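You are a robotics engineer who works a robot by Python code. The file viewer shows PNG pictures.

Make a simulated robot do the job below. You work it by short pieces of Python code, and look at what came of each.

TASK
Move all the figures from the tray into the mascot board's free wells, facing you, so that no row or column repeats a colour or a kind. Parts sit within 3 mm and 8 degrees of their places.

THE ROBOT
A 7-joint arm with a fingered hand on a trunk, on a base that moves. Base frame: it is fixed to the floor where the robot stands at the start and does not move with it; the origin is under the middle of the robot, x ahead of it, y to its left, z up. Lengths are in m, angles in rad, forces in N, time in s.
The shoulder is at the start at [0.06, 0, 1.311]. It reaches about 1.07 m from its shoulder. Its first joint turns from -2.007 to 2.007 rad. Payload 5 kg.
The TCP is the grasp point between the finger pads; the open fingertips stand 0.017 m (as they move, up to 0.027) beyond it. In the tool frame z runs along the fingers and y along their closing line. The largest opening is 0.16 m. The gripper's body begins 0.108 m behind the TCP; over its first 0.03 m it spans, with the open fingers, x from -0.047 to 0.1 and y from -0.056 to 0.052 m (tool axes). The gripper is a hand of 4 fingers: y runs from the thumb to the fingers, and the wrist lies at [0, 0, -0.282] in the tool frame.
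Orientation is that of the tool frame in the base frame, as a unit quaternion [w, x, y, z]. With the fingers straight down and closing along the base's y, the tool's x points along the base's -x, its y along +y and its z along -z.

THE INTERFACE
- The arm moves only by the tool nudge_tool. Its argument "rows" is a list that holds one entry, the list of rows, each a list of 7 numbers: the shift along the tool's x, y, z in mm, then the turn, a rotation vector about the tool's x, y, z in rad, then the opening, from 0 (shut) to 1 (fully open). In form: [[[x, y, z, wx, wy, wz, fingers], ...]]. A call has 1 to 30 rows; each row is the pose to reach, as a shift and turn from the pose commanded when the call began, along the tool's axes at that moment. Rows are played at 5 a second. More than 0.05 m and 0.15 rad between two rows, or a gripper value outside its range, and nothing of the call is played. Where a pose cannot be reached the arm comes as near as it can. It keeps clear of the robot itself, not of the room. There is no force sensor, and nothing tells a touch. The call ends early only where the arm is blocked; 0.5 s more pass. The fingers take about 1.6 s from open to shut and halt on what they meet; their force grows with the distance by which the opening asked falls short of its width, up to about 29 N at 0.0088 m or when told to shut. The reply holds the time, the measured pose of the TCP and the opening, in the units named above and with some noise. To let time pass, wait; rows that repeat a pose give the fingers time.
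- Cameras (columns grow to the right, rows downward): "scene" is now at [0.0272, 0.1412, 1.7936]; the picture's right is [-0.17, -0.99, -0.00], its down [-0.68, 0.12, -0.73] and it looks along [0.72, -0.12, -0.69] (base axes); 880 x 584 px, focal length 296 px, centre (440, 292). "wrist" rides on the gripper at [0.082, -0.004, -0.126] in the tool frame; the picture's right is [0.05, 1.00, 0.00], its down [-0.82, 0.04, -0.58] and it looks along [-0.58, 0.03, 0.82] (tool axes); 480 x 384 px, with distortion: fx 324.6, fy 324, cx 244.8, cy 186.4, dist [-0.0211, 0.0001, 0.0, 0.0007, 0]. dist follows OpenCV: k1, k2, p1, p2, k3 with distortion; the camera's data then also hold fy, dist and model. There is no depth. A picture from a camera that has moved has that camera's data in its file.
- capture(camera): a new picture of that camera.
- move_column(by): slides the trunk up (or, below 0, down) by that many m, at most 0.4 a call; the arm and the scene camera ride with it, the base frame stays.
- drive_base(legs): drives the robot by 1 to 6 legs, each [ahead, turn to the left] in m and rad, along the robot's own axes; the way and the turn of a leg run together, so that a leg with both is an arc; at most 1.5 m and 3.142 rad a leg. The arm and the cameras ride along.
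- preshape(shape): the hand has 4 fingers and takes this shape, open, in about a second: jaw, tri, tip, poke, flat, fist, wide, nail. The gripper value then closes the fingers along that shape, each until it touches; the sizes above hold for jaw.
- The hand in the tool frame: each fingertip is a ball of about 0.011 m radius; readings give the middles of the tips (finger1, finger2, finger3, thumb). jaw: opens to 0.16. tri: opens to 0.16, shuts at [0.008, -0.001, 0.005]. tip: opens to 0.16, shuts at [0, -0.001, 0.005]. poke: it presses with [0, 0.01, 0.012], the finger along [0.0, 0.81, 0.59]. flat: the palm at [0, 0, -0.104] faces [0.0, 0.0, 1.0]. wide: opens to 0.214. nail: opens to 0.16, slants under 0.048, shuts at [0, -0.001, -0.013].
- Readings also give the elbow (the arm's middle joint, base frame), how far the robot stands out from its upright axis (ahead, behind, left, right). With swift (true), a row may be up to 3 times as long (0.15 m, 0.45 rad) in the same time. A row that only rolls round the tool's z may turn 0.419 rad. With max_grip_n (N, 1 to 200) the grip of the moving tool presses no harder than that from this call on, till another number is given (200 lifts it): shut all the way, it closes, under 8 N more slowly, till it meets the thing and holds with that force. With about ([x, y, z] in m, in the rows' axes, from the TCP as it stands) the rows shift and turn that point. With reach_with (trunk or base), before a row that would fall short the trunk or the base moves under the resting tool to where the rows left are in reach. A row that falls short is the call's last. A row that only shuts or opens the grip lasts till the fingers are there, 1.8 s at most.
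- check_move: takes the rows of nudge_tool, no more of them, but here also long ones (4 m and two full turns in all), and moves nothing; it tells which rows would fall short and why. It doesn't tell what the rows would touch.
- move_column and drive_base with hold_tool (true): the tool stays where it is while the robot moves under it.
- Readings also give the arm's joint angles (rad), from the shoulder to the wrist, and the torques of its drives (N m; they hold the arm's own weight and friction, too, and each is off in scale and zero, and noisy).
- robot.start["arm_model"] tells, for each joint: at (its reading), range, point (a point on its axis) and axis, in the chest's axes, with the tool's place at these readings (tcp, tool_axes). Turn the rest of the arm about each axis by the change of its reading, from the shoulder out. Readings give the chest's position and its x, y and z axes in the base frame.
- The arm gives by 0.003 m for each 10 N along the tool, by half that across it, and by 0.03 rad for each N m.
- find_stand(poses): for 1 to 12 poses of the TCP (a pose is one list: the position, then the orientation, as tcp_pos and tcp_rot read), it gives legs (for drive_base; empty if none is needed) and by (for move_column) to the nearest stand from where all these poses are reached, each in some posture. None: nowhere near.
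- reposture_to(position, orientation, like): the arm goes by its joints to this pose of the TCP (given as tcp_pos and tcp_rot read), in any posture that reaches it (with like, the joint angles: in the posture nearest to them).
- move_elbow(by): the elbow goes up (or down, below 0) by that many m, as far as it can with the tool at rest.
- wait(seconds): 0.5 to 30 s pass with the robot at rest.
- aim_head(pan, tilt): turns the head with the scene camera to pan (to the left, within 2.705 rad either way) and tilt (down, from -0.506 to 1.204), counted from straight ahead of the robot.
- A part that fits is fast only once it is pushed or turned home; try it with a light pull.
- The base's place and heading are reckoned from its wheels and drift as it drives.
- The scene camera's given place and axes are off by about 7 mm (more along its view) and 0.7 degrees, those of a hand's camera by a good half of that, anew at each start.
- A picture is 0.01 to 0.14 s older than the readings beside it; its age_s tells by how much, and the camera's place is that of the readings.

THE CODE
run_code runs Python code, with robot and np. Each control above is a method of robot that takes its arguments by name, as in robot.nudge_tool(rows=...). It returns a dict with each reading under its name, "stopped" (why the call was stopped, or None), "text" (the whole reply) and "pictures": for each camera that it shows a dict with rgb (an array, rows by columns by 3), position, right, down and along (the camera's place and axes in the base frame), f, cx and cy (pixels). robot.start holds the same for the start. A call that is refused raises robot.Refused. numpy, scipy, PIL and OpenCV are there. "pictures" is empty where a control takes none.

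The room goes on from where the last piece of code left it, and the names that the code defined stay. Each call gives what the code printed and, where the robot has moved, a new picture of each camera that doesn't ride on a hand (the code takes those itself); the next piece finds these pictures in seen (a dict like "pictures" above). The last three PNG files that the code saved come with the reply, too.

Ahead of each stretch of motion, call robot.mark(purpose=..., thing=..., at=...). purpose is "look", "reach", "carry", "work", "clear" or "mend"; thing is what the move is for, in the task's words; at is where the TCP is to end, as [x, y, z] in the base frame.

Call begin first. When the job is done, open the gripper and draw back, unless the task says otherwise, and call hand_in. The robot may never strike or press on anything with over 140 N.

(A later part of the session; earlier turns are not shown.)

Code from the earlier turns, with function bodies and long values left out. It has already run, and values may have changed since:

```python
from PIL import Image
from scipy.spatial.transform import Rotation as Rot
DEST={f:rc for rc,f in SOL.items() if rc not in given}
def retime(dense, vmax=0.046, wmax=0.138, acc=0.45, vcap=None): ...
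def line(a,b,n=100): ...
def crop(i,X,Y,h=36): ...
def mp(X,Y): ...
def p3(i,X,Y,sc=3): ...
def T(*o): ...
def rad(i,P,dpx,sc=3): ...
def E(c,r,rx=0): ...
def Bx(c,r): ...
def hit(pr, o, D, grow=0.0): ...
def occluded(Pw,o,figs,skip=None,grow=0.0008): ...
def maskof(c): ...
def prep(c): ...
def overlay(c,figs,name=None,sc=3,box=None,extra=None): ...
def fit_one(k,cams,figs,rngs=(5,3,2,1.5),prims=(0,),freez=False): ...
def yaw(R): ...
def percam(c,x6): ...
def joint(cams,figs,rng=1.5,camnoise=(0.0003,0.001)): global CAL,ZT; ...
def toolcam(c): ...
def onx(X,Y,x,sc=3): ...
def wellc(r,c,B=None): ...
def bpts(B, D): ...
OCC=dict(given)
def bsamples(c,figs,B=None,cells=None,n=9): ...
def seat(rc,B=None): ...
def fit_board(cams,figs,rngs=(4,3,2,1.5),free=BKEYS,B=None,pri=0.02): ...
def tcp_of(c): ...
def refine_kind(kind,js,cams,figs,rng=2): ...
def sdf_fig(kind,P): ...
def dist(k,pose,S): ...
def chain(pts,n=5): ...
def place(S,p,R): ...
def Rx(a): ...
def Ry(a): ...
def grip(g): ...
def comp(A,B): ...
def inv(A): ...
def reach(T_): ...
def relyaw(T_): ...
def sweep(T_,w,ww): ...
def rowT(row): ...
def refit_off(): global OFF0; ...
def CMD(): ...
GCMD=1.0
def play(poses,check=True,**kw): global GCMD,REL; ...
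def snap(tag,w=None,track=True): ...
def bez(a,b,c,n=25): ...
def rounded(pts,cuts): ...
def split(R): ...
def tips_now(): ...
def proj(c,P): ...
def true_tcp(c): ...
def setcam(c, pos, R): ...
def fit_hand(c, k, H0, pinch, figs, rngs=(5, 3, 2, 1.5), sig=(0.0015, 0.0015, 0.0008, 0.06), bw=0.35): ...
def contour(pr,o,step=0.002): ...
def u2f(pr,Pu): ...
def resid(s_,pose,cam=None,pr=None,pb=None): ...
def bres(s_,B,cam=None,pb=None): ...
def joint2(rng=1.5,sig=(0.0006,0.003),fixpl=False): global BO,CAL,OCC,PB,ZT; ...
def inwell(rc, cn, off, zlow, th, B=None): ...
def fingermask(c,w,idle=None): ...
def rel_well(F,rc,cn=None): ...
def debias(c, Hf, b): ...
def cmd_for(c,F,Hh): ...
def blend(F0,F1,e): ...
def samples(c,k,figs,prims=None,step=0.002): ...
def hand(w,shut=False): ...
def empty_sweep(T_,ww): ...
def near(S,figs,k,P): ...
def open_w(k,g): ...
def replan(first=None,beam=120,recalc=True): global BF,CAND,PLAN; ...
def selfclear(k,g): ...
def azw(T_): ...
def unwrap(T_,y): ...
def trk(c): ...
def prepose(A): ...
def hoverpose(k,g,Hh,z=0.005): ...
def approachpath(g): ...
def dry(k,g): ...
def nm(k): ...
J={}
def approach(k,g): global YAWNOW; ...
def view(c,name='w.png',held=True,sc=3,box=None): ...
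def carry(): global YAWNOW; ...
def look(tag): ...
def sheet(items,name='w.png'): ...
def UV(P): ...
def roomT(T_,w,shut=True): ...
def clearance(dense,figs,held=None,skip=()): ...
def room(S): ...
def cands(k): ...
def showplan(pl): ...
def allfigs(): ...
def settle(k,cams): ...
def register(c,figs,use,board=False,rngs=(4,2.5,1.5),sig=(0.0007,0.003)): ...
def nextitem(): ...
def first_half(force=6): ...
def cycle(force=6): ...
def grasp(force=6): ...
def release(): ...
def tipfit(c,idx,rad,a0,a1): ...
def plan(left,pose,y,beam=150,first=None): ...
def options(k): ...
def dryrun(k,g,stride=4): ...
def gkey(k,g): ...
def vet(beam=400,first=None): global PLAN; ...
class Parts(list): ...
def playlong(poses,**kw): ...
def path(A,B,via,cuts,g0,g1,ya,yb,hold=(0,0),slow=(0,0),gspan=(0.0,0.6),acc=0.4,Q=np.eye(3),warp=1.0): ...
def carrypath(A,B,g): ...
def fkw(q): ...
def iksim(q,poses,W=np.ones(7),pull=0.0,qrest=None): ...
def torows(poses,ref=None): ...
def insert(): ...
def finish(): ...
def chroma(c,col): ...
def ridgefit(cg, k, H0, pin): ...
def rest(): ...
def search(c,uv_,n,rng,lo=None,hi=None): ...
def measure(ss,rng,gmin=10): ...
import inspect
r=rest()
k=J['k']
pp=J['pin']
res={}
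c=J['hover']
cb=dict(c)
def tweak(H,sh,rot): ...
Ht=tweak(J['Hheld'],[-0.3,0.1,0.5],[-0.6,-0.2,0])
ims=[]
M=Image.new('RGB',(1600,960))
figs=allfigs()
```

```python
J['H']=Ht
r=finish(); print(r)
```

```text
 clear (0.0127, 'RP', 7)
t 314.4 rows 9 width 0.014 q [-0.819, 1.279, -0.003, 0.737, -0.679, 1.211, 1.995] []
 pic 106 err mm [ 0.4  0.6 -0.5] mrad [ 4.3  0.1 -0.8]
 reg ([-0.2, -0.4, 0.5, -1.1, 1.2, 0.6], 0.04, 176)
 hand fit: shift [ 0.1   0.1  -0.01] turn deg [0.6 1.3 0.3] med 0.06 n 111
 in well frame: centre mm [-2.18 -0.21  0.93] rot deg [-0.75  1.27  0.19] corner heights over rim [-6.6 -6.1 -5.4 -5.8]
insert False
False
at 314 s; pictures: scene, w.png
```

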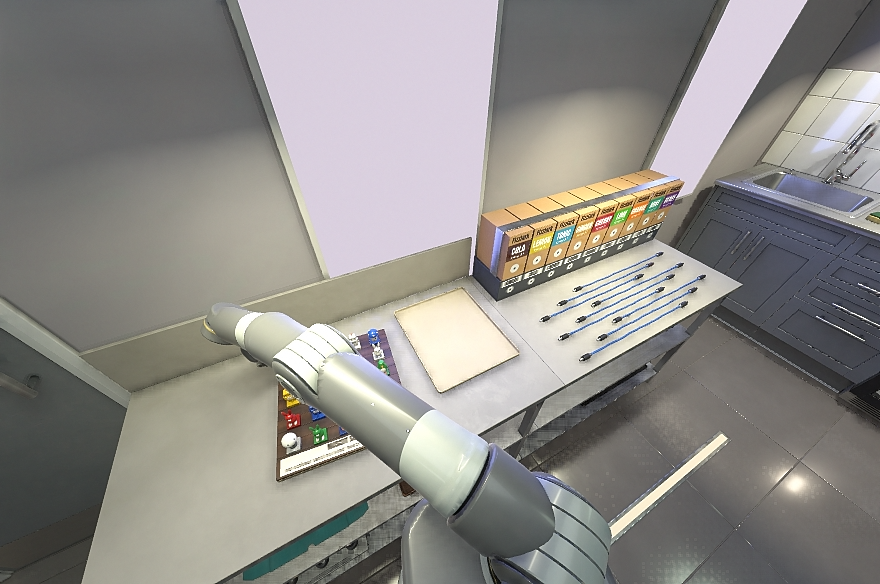

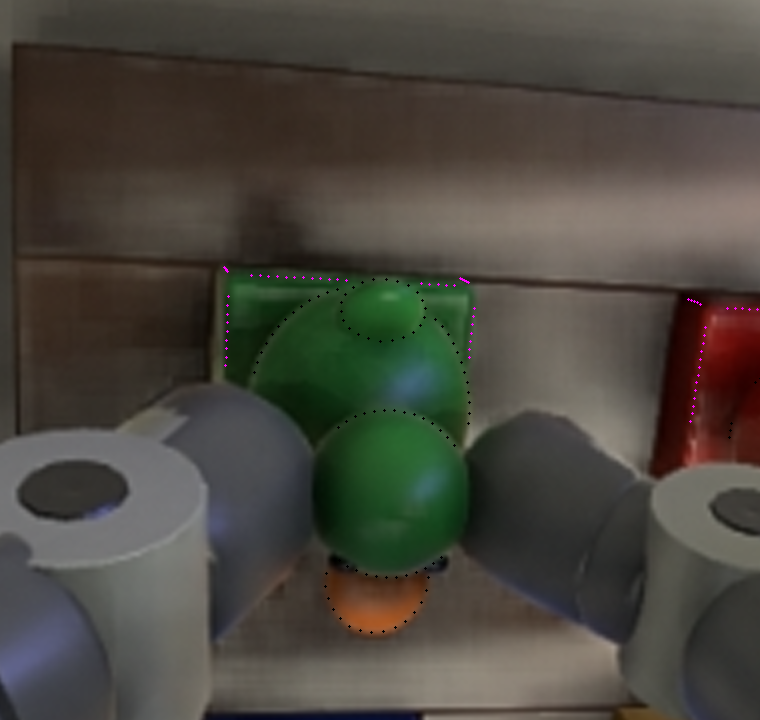

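```python
c=J['down']
cb=dict(c); cb['rgb']=(np.clip((c['rgb']/255.)**0.6*1.25,0,1)*255).astype(np.uint8); cb.pop('sm',None)
ims=[]
for T_ in (comp(c['tcp'],Ht),seat(DEST[k])):
    figs=allfigs(); figs[k]=T_; rel_well(T_,DEST[k])
    ims.append(overlay(cb,figs,None,8,(190,95,290,215)))
M=Image.new('RGB',(1600,960)); M.paste(ims[0],(0,0)); M.paste(ims[1],(800,0)); M.save('w.png')
```

```text
in well frame: centre mm [-1.09  0.2   0.78] rot deg [-0.12 -0.    0.09] corner heights over rim [-6.2 -6.1 -6.1 -6.2]
 in well frame: centre mm [0. 0. 0.] rot deg [0. 0. 0.] corner heights over rim [-6.9 -6.9 -6.9 -6.9]
at 314 s; pictures: w.png
```

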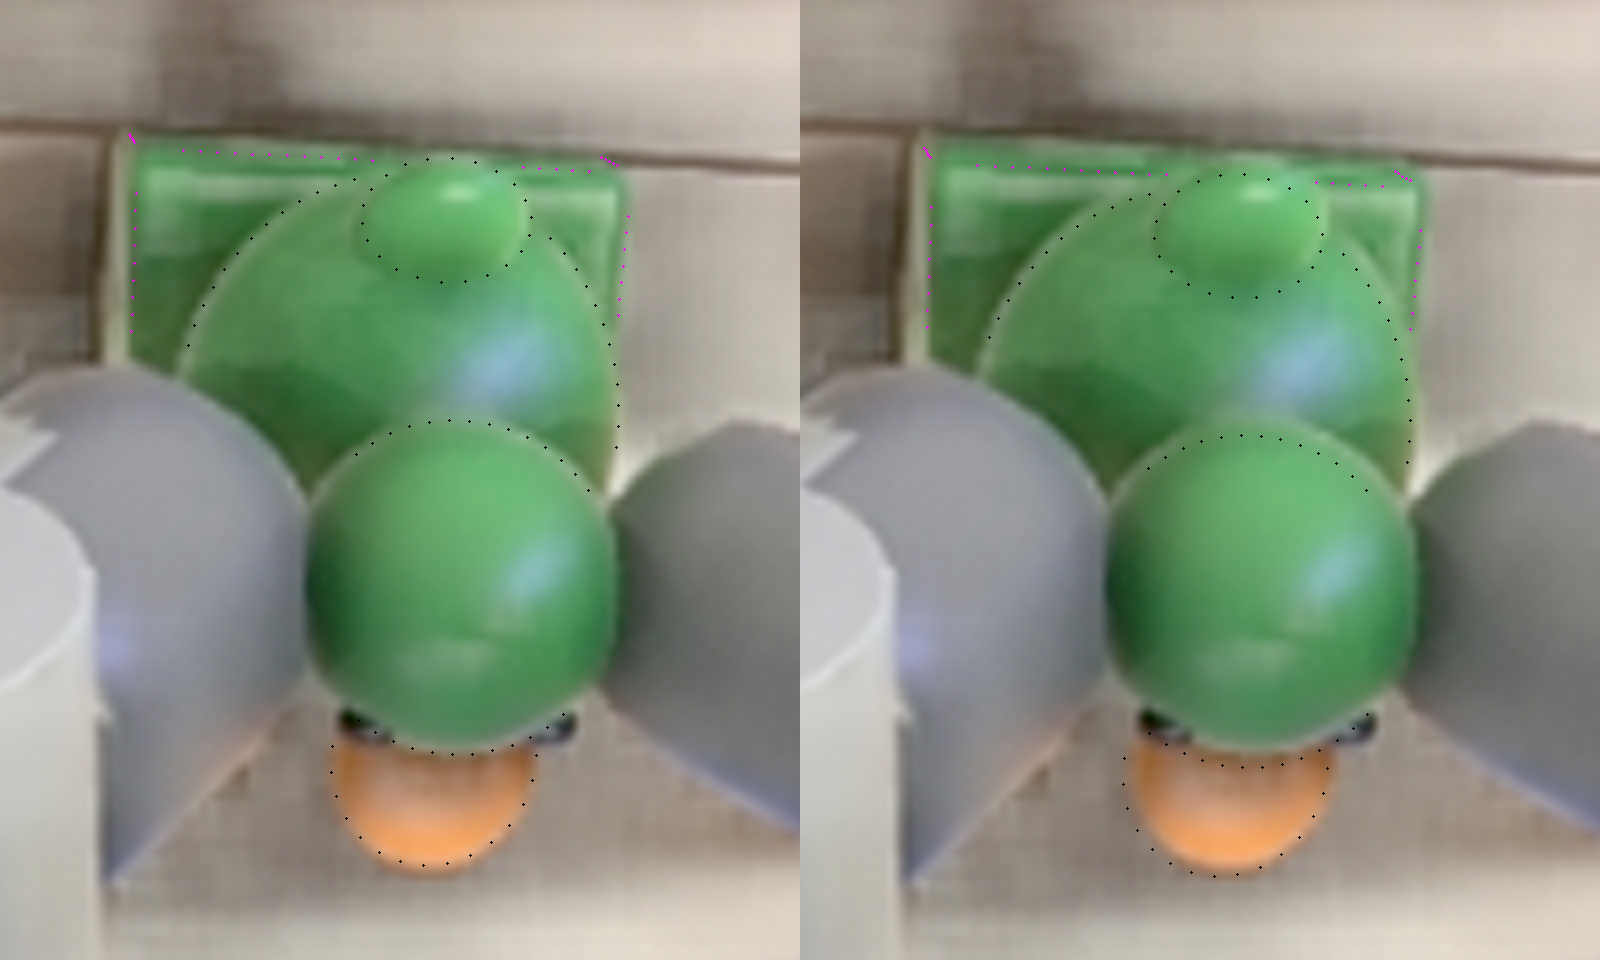

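```python
J['H']=Ht
print('seated',release())
c=J['left']
cb=dict(c); cb['rgb']=(np.clip((c['rgb']/255.)**0.7*1.1,0,1)*255).astype(np.uint8); cb.pop('sm',None)
overlay(cb,allfigs(),'w0.png',2)
overlay(cb,allfigs(),'w.png',8,(190,70,340,190))
```

```text
t 316.9 rows 6 width 0.0273 q [-0.838, 1.141, 0.017, 0.831, -0.717, 1.276, 1.993] []
 pic 107 err mm [ 0.5  0.4 -2. ] mrad [ 2.6  0.8 -0.4]
 reg ([-0.5, -0.4, 0.1, -0.7, 0.1, -0.0], 0.03, 528)
 hand fit: shift [ 0.6  -0.61  0.  ] turn deg [ 1.8 -0.3  2.8] med 0.14 n 158
 in well frame: centre mm [-0.59 -1.29  0.06] rot deg [-2.47  0.03 -2.25] corner heights over rim [-7.6 -6.1 -6.1 -7.6]
 posed [-0.2   0.43] -0.4 residual px: median 0.24, 90% 0.91
seated True
at 317 s; pictures: scene, w0.png, w.png
```

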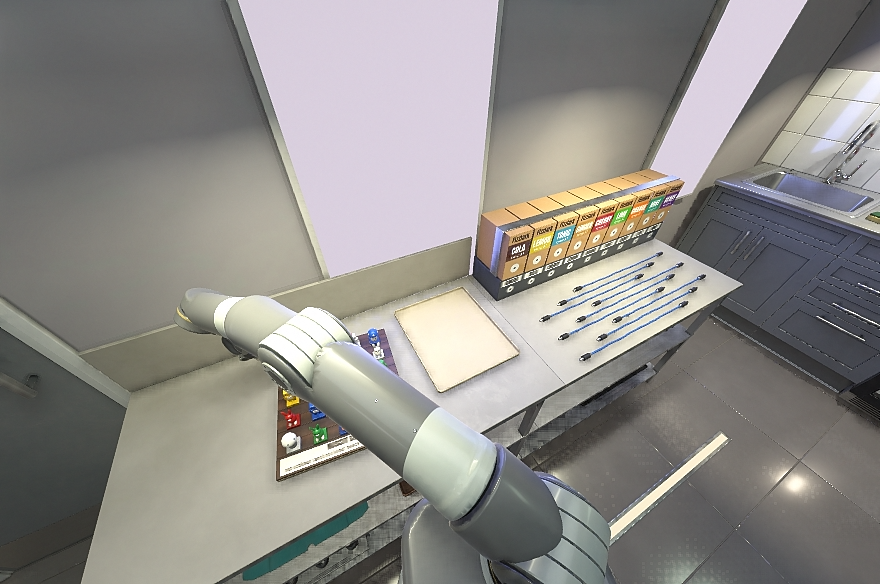

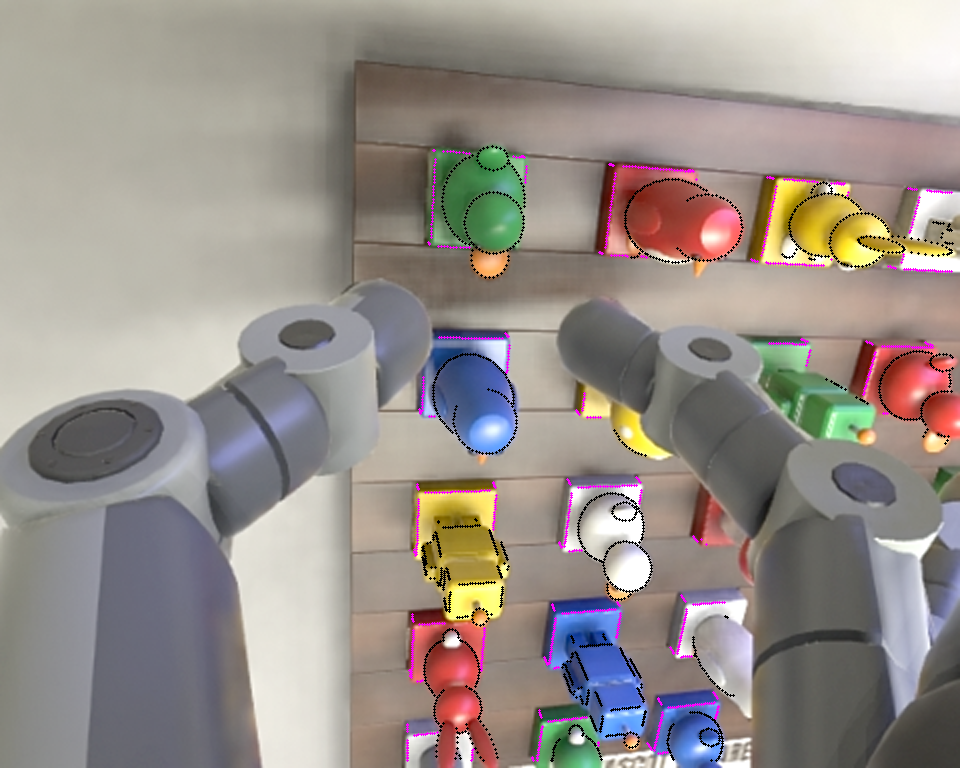

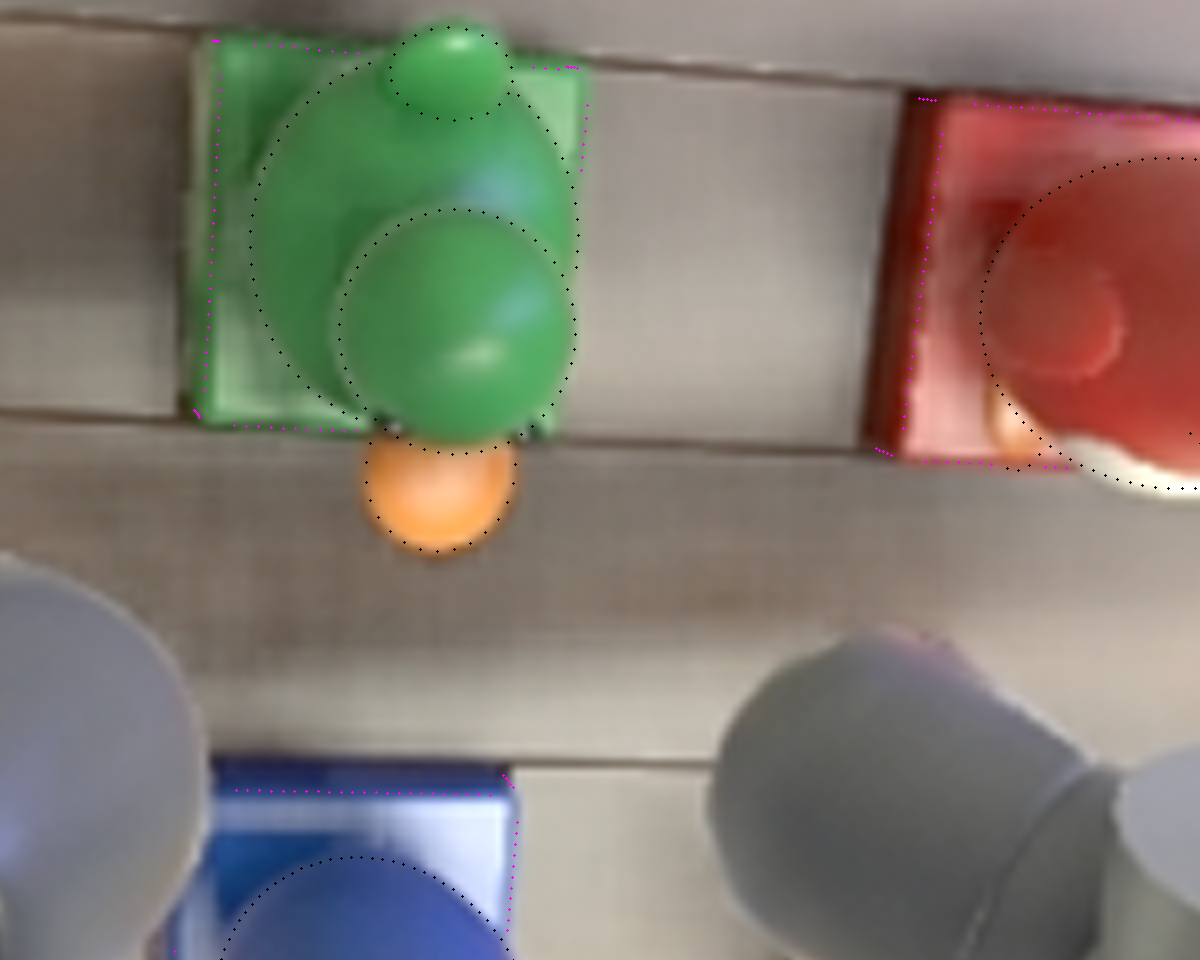

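```python
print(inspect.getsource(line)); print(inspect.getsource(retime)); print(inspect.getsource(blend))
A=CMD(); print(A, GCMD)
ctr=seat((2,2))[0]; print(ctr)
camp=np.array([0.082,-0.004,-0.126]); cr=np.array([0.05,1,0]); cd=np.array([-0.82,0.04,-0.58]); ca=np.array([-0.58,0.03,0.82])
def finalpose(pitch,dist,yw=-0.30):
    f=np.array([np.cos(yw),np.sin(yw),0]); up=np.array([0,0,1.])
    x=f*np.cos(pitch)+up*np.sin(pitch); z=f*np.sin(pitch)-up*np.cos(pitch); R=np.c_[x,np.cross(z,x),z]
    cam=ctr+[0,0,0.03]-dist*(R@ca)
    return cam-R@camp,R
for pitch,dist in ((0.5,0.42),(0.65,0.42),(0.8,0.42)):
    B=finalpose(pitch,dist); cam=B[0]+B[1]@camp
    P=np.array([seat((r_,c_))[0]+[0,0,h] for r_ in (0,4) for c_ in (0,4) for h in (0.007,0.07)])
    d=(P-cam)@B[1]; px=np.c_[245+324*(d@cr)/(d@ca),186+324*(d@cd)/(d@ca)]
    dense=[]
    for e in np.linspace(0,1,100):
        h=e**1.6; v=1-(1-e)**1.4
        p=A[0]+(B[0]-A[0])*[h,h,v]; dense.append((p,blend(A,B,h)[1],GCMD+(1-GCMD)*np.clip((e-0.15)/0.85,0,1)))
    poses=retime(dense)
    print(pitch,np.round(B[0],3),px.min(0).round(),px.max(0).round(),len(poses),clearance(dense,allfigs()),robot.check_move(rows=[torows(poses,CMD())])['text'])
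```

```text
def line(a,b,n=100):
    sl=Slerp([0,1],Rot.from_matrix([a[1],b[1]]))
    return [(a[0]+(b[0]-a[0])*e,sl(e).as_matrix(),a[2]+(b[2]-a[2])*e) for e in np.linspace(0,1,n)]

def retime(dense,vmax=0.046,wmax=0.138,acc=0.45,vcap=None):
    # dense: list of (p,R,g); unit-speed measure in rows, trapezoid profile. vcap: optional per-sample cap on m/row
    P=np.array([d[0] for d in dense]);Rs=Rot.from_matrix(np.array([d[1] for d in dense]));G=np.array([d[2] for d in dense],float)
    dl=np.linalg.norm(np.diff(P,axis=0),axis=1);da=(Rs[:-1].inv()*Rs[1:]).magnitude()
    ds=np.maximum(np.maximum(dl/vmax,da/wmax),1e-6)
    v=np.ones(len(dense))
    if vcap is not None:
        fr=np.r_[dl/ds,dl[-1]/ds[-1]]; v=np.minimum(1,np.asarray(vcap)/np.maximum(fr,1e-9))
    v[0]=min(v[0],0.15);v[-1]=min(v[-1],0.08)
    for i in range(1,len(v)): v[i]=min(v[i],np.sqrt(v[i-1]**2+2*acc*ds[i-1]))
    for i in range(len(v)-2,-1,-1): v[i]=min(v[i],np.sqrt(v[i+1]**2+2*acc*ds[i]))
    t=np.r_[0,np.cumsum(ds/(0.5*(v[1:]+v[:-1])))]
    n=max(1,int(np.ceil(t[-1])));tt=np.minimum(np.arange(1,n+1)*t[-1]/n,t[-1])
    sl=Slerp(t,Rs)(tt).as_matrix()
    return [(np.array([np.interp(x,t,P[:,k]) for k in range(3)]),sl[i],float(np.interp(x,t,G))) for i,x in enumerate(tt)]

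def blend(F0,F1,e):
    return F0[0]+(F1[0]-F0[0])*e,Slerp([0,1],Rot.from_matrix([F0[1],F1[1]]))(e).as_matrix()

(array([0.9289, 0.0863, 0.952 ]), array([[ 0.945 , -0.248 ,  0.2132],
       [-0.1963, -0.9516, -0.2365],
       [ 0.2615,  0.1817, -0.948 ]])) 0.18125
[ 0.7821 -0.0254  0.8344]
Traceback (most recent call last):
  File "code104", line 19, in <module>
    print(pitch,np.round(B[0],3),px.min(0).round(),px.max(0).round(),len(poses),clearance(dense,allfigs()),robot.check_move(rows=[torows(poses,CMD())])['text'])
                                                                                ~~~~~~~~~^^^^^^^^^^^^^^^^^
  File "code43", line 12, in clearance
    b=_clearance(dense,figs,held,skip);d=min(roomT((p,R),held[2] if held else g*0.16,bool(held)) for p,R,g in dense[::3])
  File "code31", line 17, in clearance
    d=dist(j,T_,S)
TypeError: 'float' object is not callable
at 317 s; pictures: none, as the robot has not moved
```

```python
import linecache, ast
found=[]
for n_ in range(1,104):
    src_=''.join(linecache.getlines('code%d'%n_))
    if 'def dist(' in src_:
        for nd in ast.parse(src_).body:
            if isinstance(nd,ast.FunctionDef) and nd.name=='dist': found.append((n_,ast.get_source_segment(src_,nd)))
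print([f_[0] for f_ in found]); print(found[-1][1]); exec(found[-1][1],globals())
def withdrawal(pitch,rng_):
    A_=CMD();B_=finalpose(pitch,rng_); cm=B_[0]+B_[1]@camp
    P_=np.array([seat((r_,c_))[0]+[0,0,h] for r_ in (0,4) for c_ in (0,4) for h in (0.007,0.07)])
    d_=(P_-cm)@B_[1]; px_=np.c_[245+324*(d_@cr)/(d_@ca),186+324*(d_@cd)/(d_@ca)]
    dn=[]
    for e in np.linspace(0,1,100):
        h=e**1.6; v=1-(1-e)**1.4
        dn.append((A_[0]+(B_[0]-A_[0])*[h,h,v],blend(A_,B_,h)[1],GCMD+(1-GCMD)*np.clip((e-0.15)/0.85,0,1)))
    ps=retime(dn)
    print(pitch,np.round(B_[0],3),px_.min(0).round(),px_.max(0).round(),len(ps),clearance(dn,allfigs()),robot.check_move(rows=[torows(ps,CMD())])['text'])
    return ps,B_
for pt in (0.5,0.65,0.8): withdrawal(pt,0.42)
```

```text
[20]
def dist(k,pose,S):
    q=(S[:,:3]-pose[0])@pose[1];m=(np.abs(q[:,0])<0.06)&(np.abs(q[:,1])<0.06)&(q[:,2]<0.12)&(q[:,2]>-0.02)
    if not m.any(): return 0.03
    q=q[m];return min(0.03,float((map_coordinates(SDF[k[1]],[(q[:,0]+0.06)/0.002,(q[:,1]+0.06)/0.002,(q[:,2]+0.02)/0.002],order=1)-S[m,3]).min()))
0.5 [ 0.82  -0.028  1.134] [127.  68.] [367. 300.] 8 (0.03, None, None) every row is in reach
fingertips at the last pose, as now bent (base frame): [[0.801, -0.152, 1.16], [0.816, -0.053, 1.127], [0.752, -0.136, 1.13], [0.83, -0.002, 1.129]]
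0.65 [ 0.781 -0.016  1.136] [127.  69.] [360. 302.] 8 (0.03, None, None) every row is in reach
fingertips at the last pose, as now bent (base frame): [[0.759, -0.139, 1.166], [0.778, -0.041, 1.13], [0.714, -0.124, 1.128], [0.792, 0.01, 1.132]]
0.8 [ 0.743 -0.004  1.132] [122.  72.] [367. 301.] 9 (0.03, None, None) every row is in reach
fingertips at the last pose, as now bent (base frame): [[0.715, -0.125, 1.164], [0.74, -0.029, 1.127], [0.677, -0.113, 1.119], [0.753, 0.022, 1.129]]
at 317 s; pictures: scene
```

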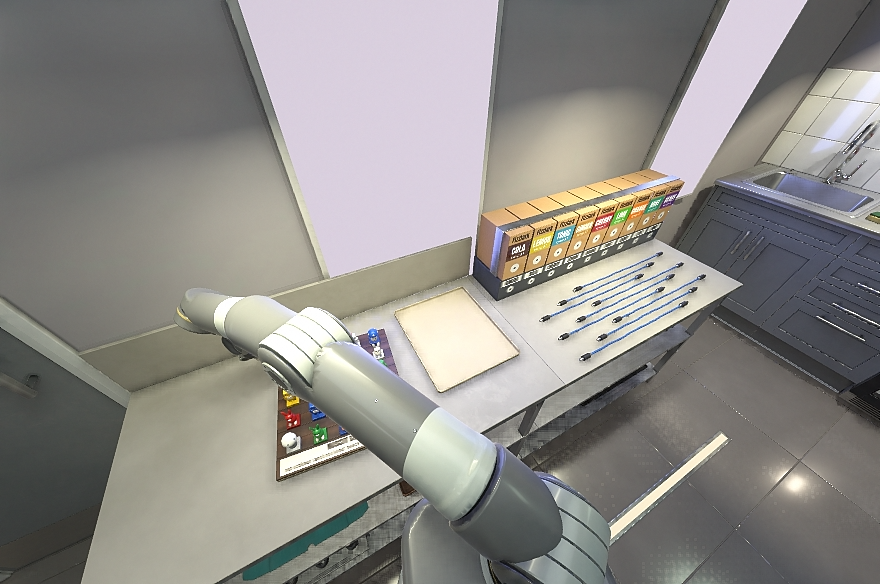

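```python
ps,B_=withdrawal(0.8,0.42)
robot.mark(purpose='clear',thing='mascot board',at=B_[0].tolist())
r=play(ps)
cF=snap('final'); 
Image.fromarray(cF['rgb']).crop((90,30,400,345)).resize((1240,1260),Image.LANCZOS).save('w0.png')
print(r['tcp_pos'],r['gripper_width'])
```

```text
0.8 [ 0.743 -0.004  1.132] [122.  72.] [367. 301.] 9 (0.03, None, None) every row is in reach
fingertips at the last pose, as now bent (base frame): [[0.715, -0.125, 1.164], [0.74, -0.029, 1.127], [0.677, -0.113, 1.119], [0.753, 0.022, 1.129]]
t 320.0 rows 9 width 0.1585 q [-1.883, 0.375, -1.091, 2.175, -0.89, 0.302, 3.002] []
 pic 108 err mm [ 1.6 -1.4 -1.4] mrad [ 0.2 10.3  2.7]
[0.7448, -0.0031, 1.1298] 0.1585
at 320 s; pictures: scene, w0.png
```

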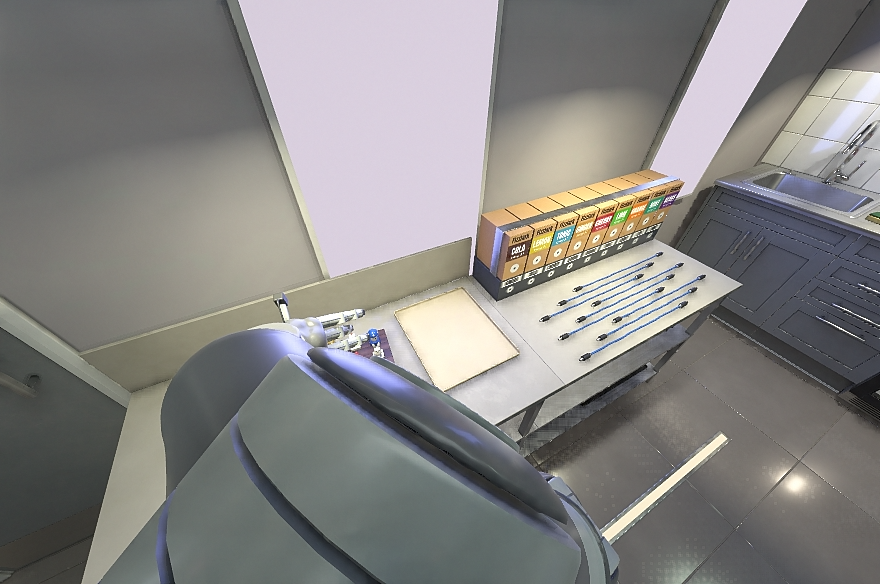

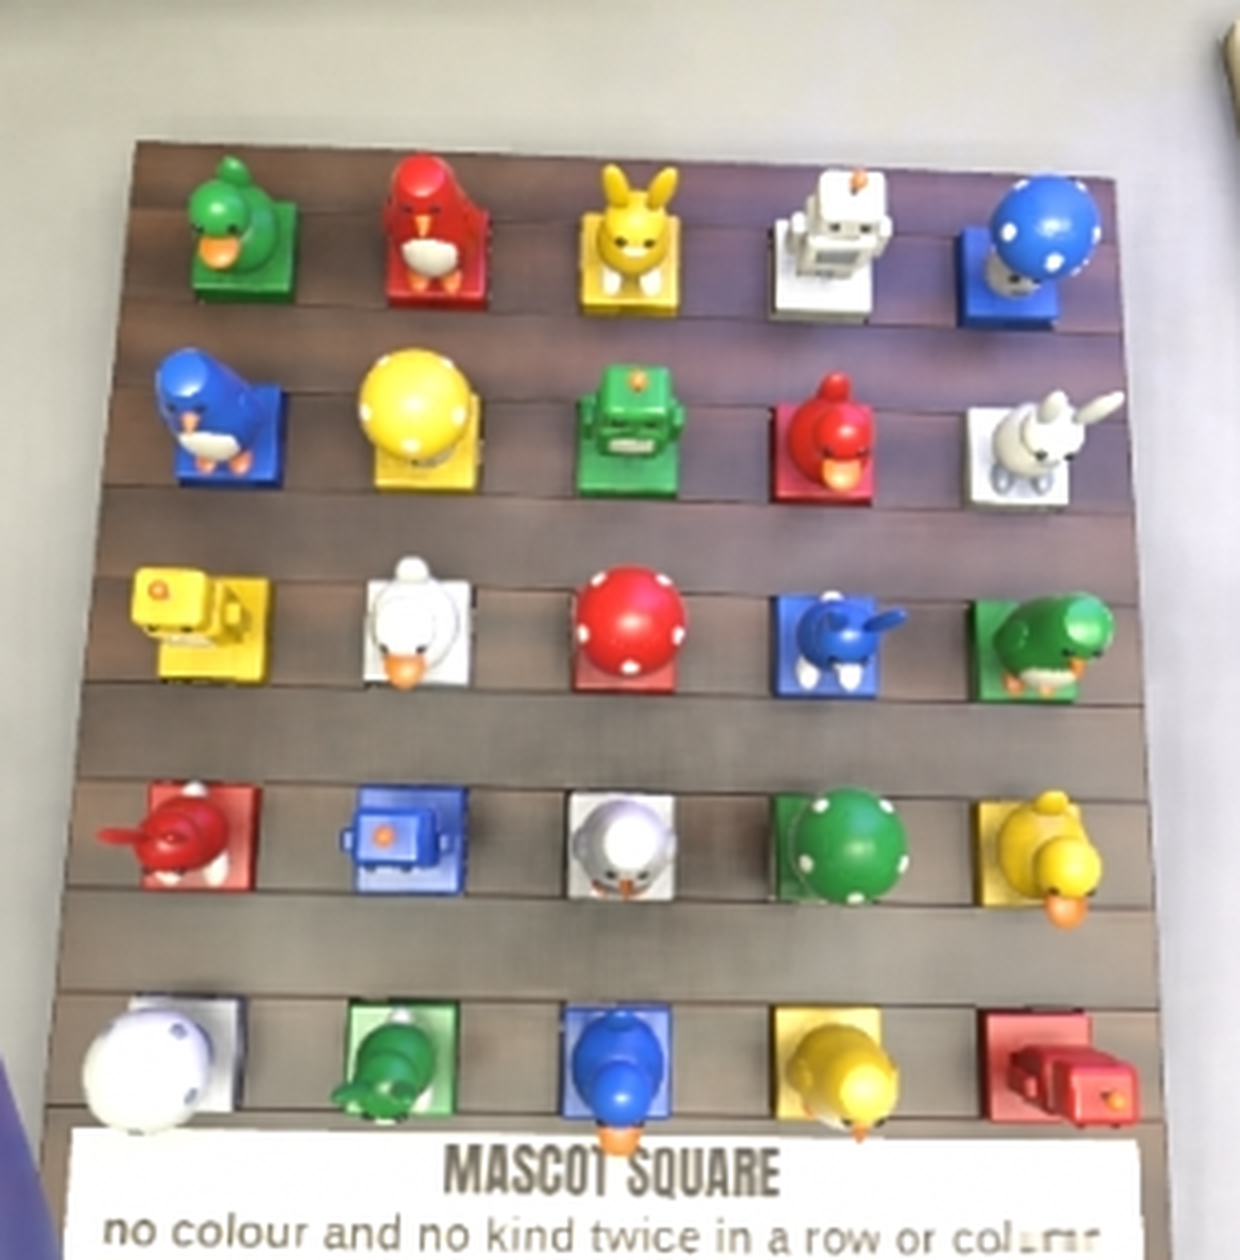

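```python
cF['mask']=fingermask(cF,0.158)
figs=allfigs(); print(register(cF,figs,[],board=True))
for rc,kk in sorted(OCC.items()):
    f2=dict(figs); e=fit_one(kk,[cF],f2,(2,1.5)); T_=comp(inv(seat(rc)),f2[kk])
    print(rc,kk,np.round(T_[0][:2]*1000,1),round(float(np.degrees(yaw(T_[1]))),1),round(float(e[0]),2),e[1])
G_=[[OCC[(r_,c_)] for c_ in range(5)] for r_ in range(5)]
print(all(len({x[i] for x in l})==5 for i in (0,1) for l in G_+list(zip(*G_))))
overlay(cF,figs,'w.png',5,(105,55,390,325))
```

```text
([-0.1, 0.6, 0.3, 3.9, 1.0, -1.1], 0.04, 1104)
(0, 0) GD [-0.2  0.3] 0.2 0.09 49
(0, 1) RP [ 0.  -0.1] 0.6 0.06 48
(0, 2) YR [ 0.1 -0.3] -0.2 0.09 60
(0, 3) WX [-0.1  0.9] -1.2 0.08 52
(0, 4) BM [-0.4 -0.1] -0.7 0.06 51
(1, 0) BP [-0.1 -0.1] 0.8 0.07 44
(1, 1) YM [ 1.  -0.5] 0.9 0.06 48
(1, 2) GX [0.1 0.6] 0.4 0.07 41
(1, 3) RD [0.5 0.2] 0.5 0.04 53
(1, 4) WR [-0.   0.5] -0.3 0.17 55
(2, 0) YX [-0.1  0.3] -1.7 0.09 53
(2, 1) WD [-0.7 -0.7] 0.9 0.15 54
(2, 2) RM [0.2 0.8] 2.3 0.06 31
(2, 3) BR [0.5 0.5] 0.4 0.14 57
(2, 4) GP [0.3 0.4] 3.1 0.11 45
(3, 0) RR [-0.4  0.2] -0.5 0.14 55
(3, 1) BX [-0.6  0.7] 1.7 0.12 56
(3, 2) WP [0.8 0.7] -0.3 0.17 63
(3, 3) GM [-0.8 -0.2] -1.6 0.1 35
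(3, 4) YD [ 0.6 -0.2] 1.9 0.11 37
(4, 0) WM [ 0.3 -0.3] 0.2 0.07 47
(4, 1) GR [-0.3  1.3] -0.5 0.29 50
(4, 2) BD [ 0.1 -0.1] 0.8 0.19 57
(4, 3) YP [-0.1 -0.1] 0.5 0.06 47
(4, 4) RX [ 0.5 -0.6] -3.5 0.22 53
True
at 320 s; pictures: w.png
```

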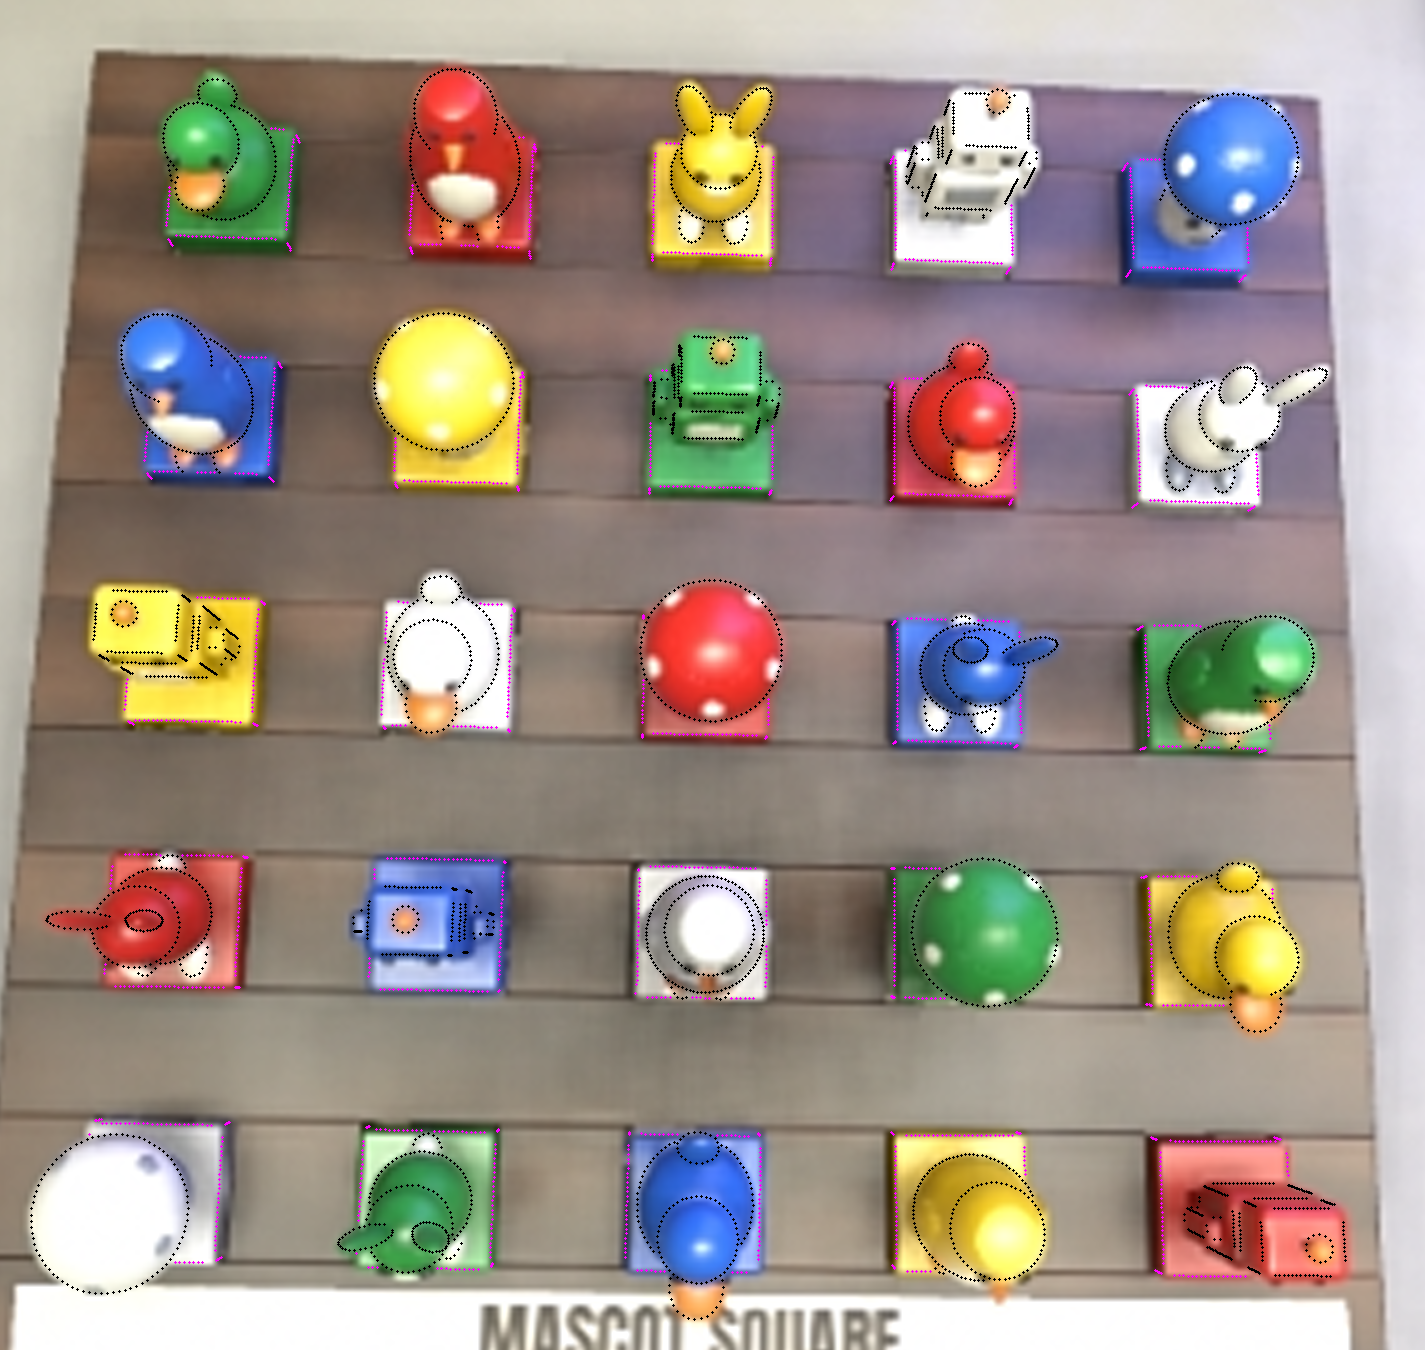

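Request:
hand_in()

```text
Handed in.
```

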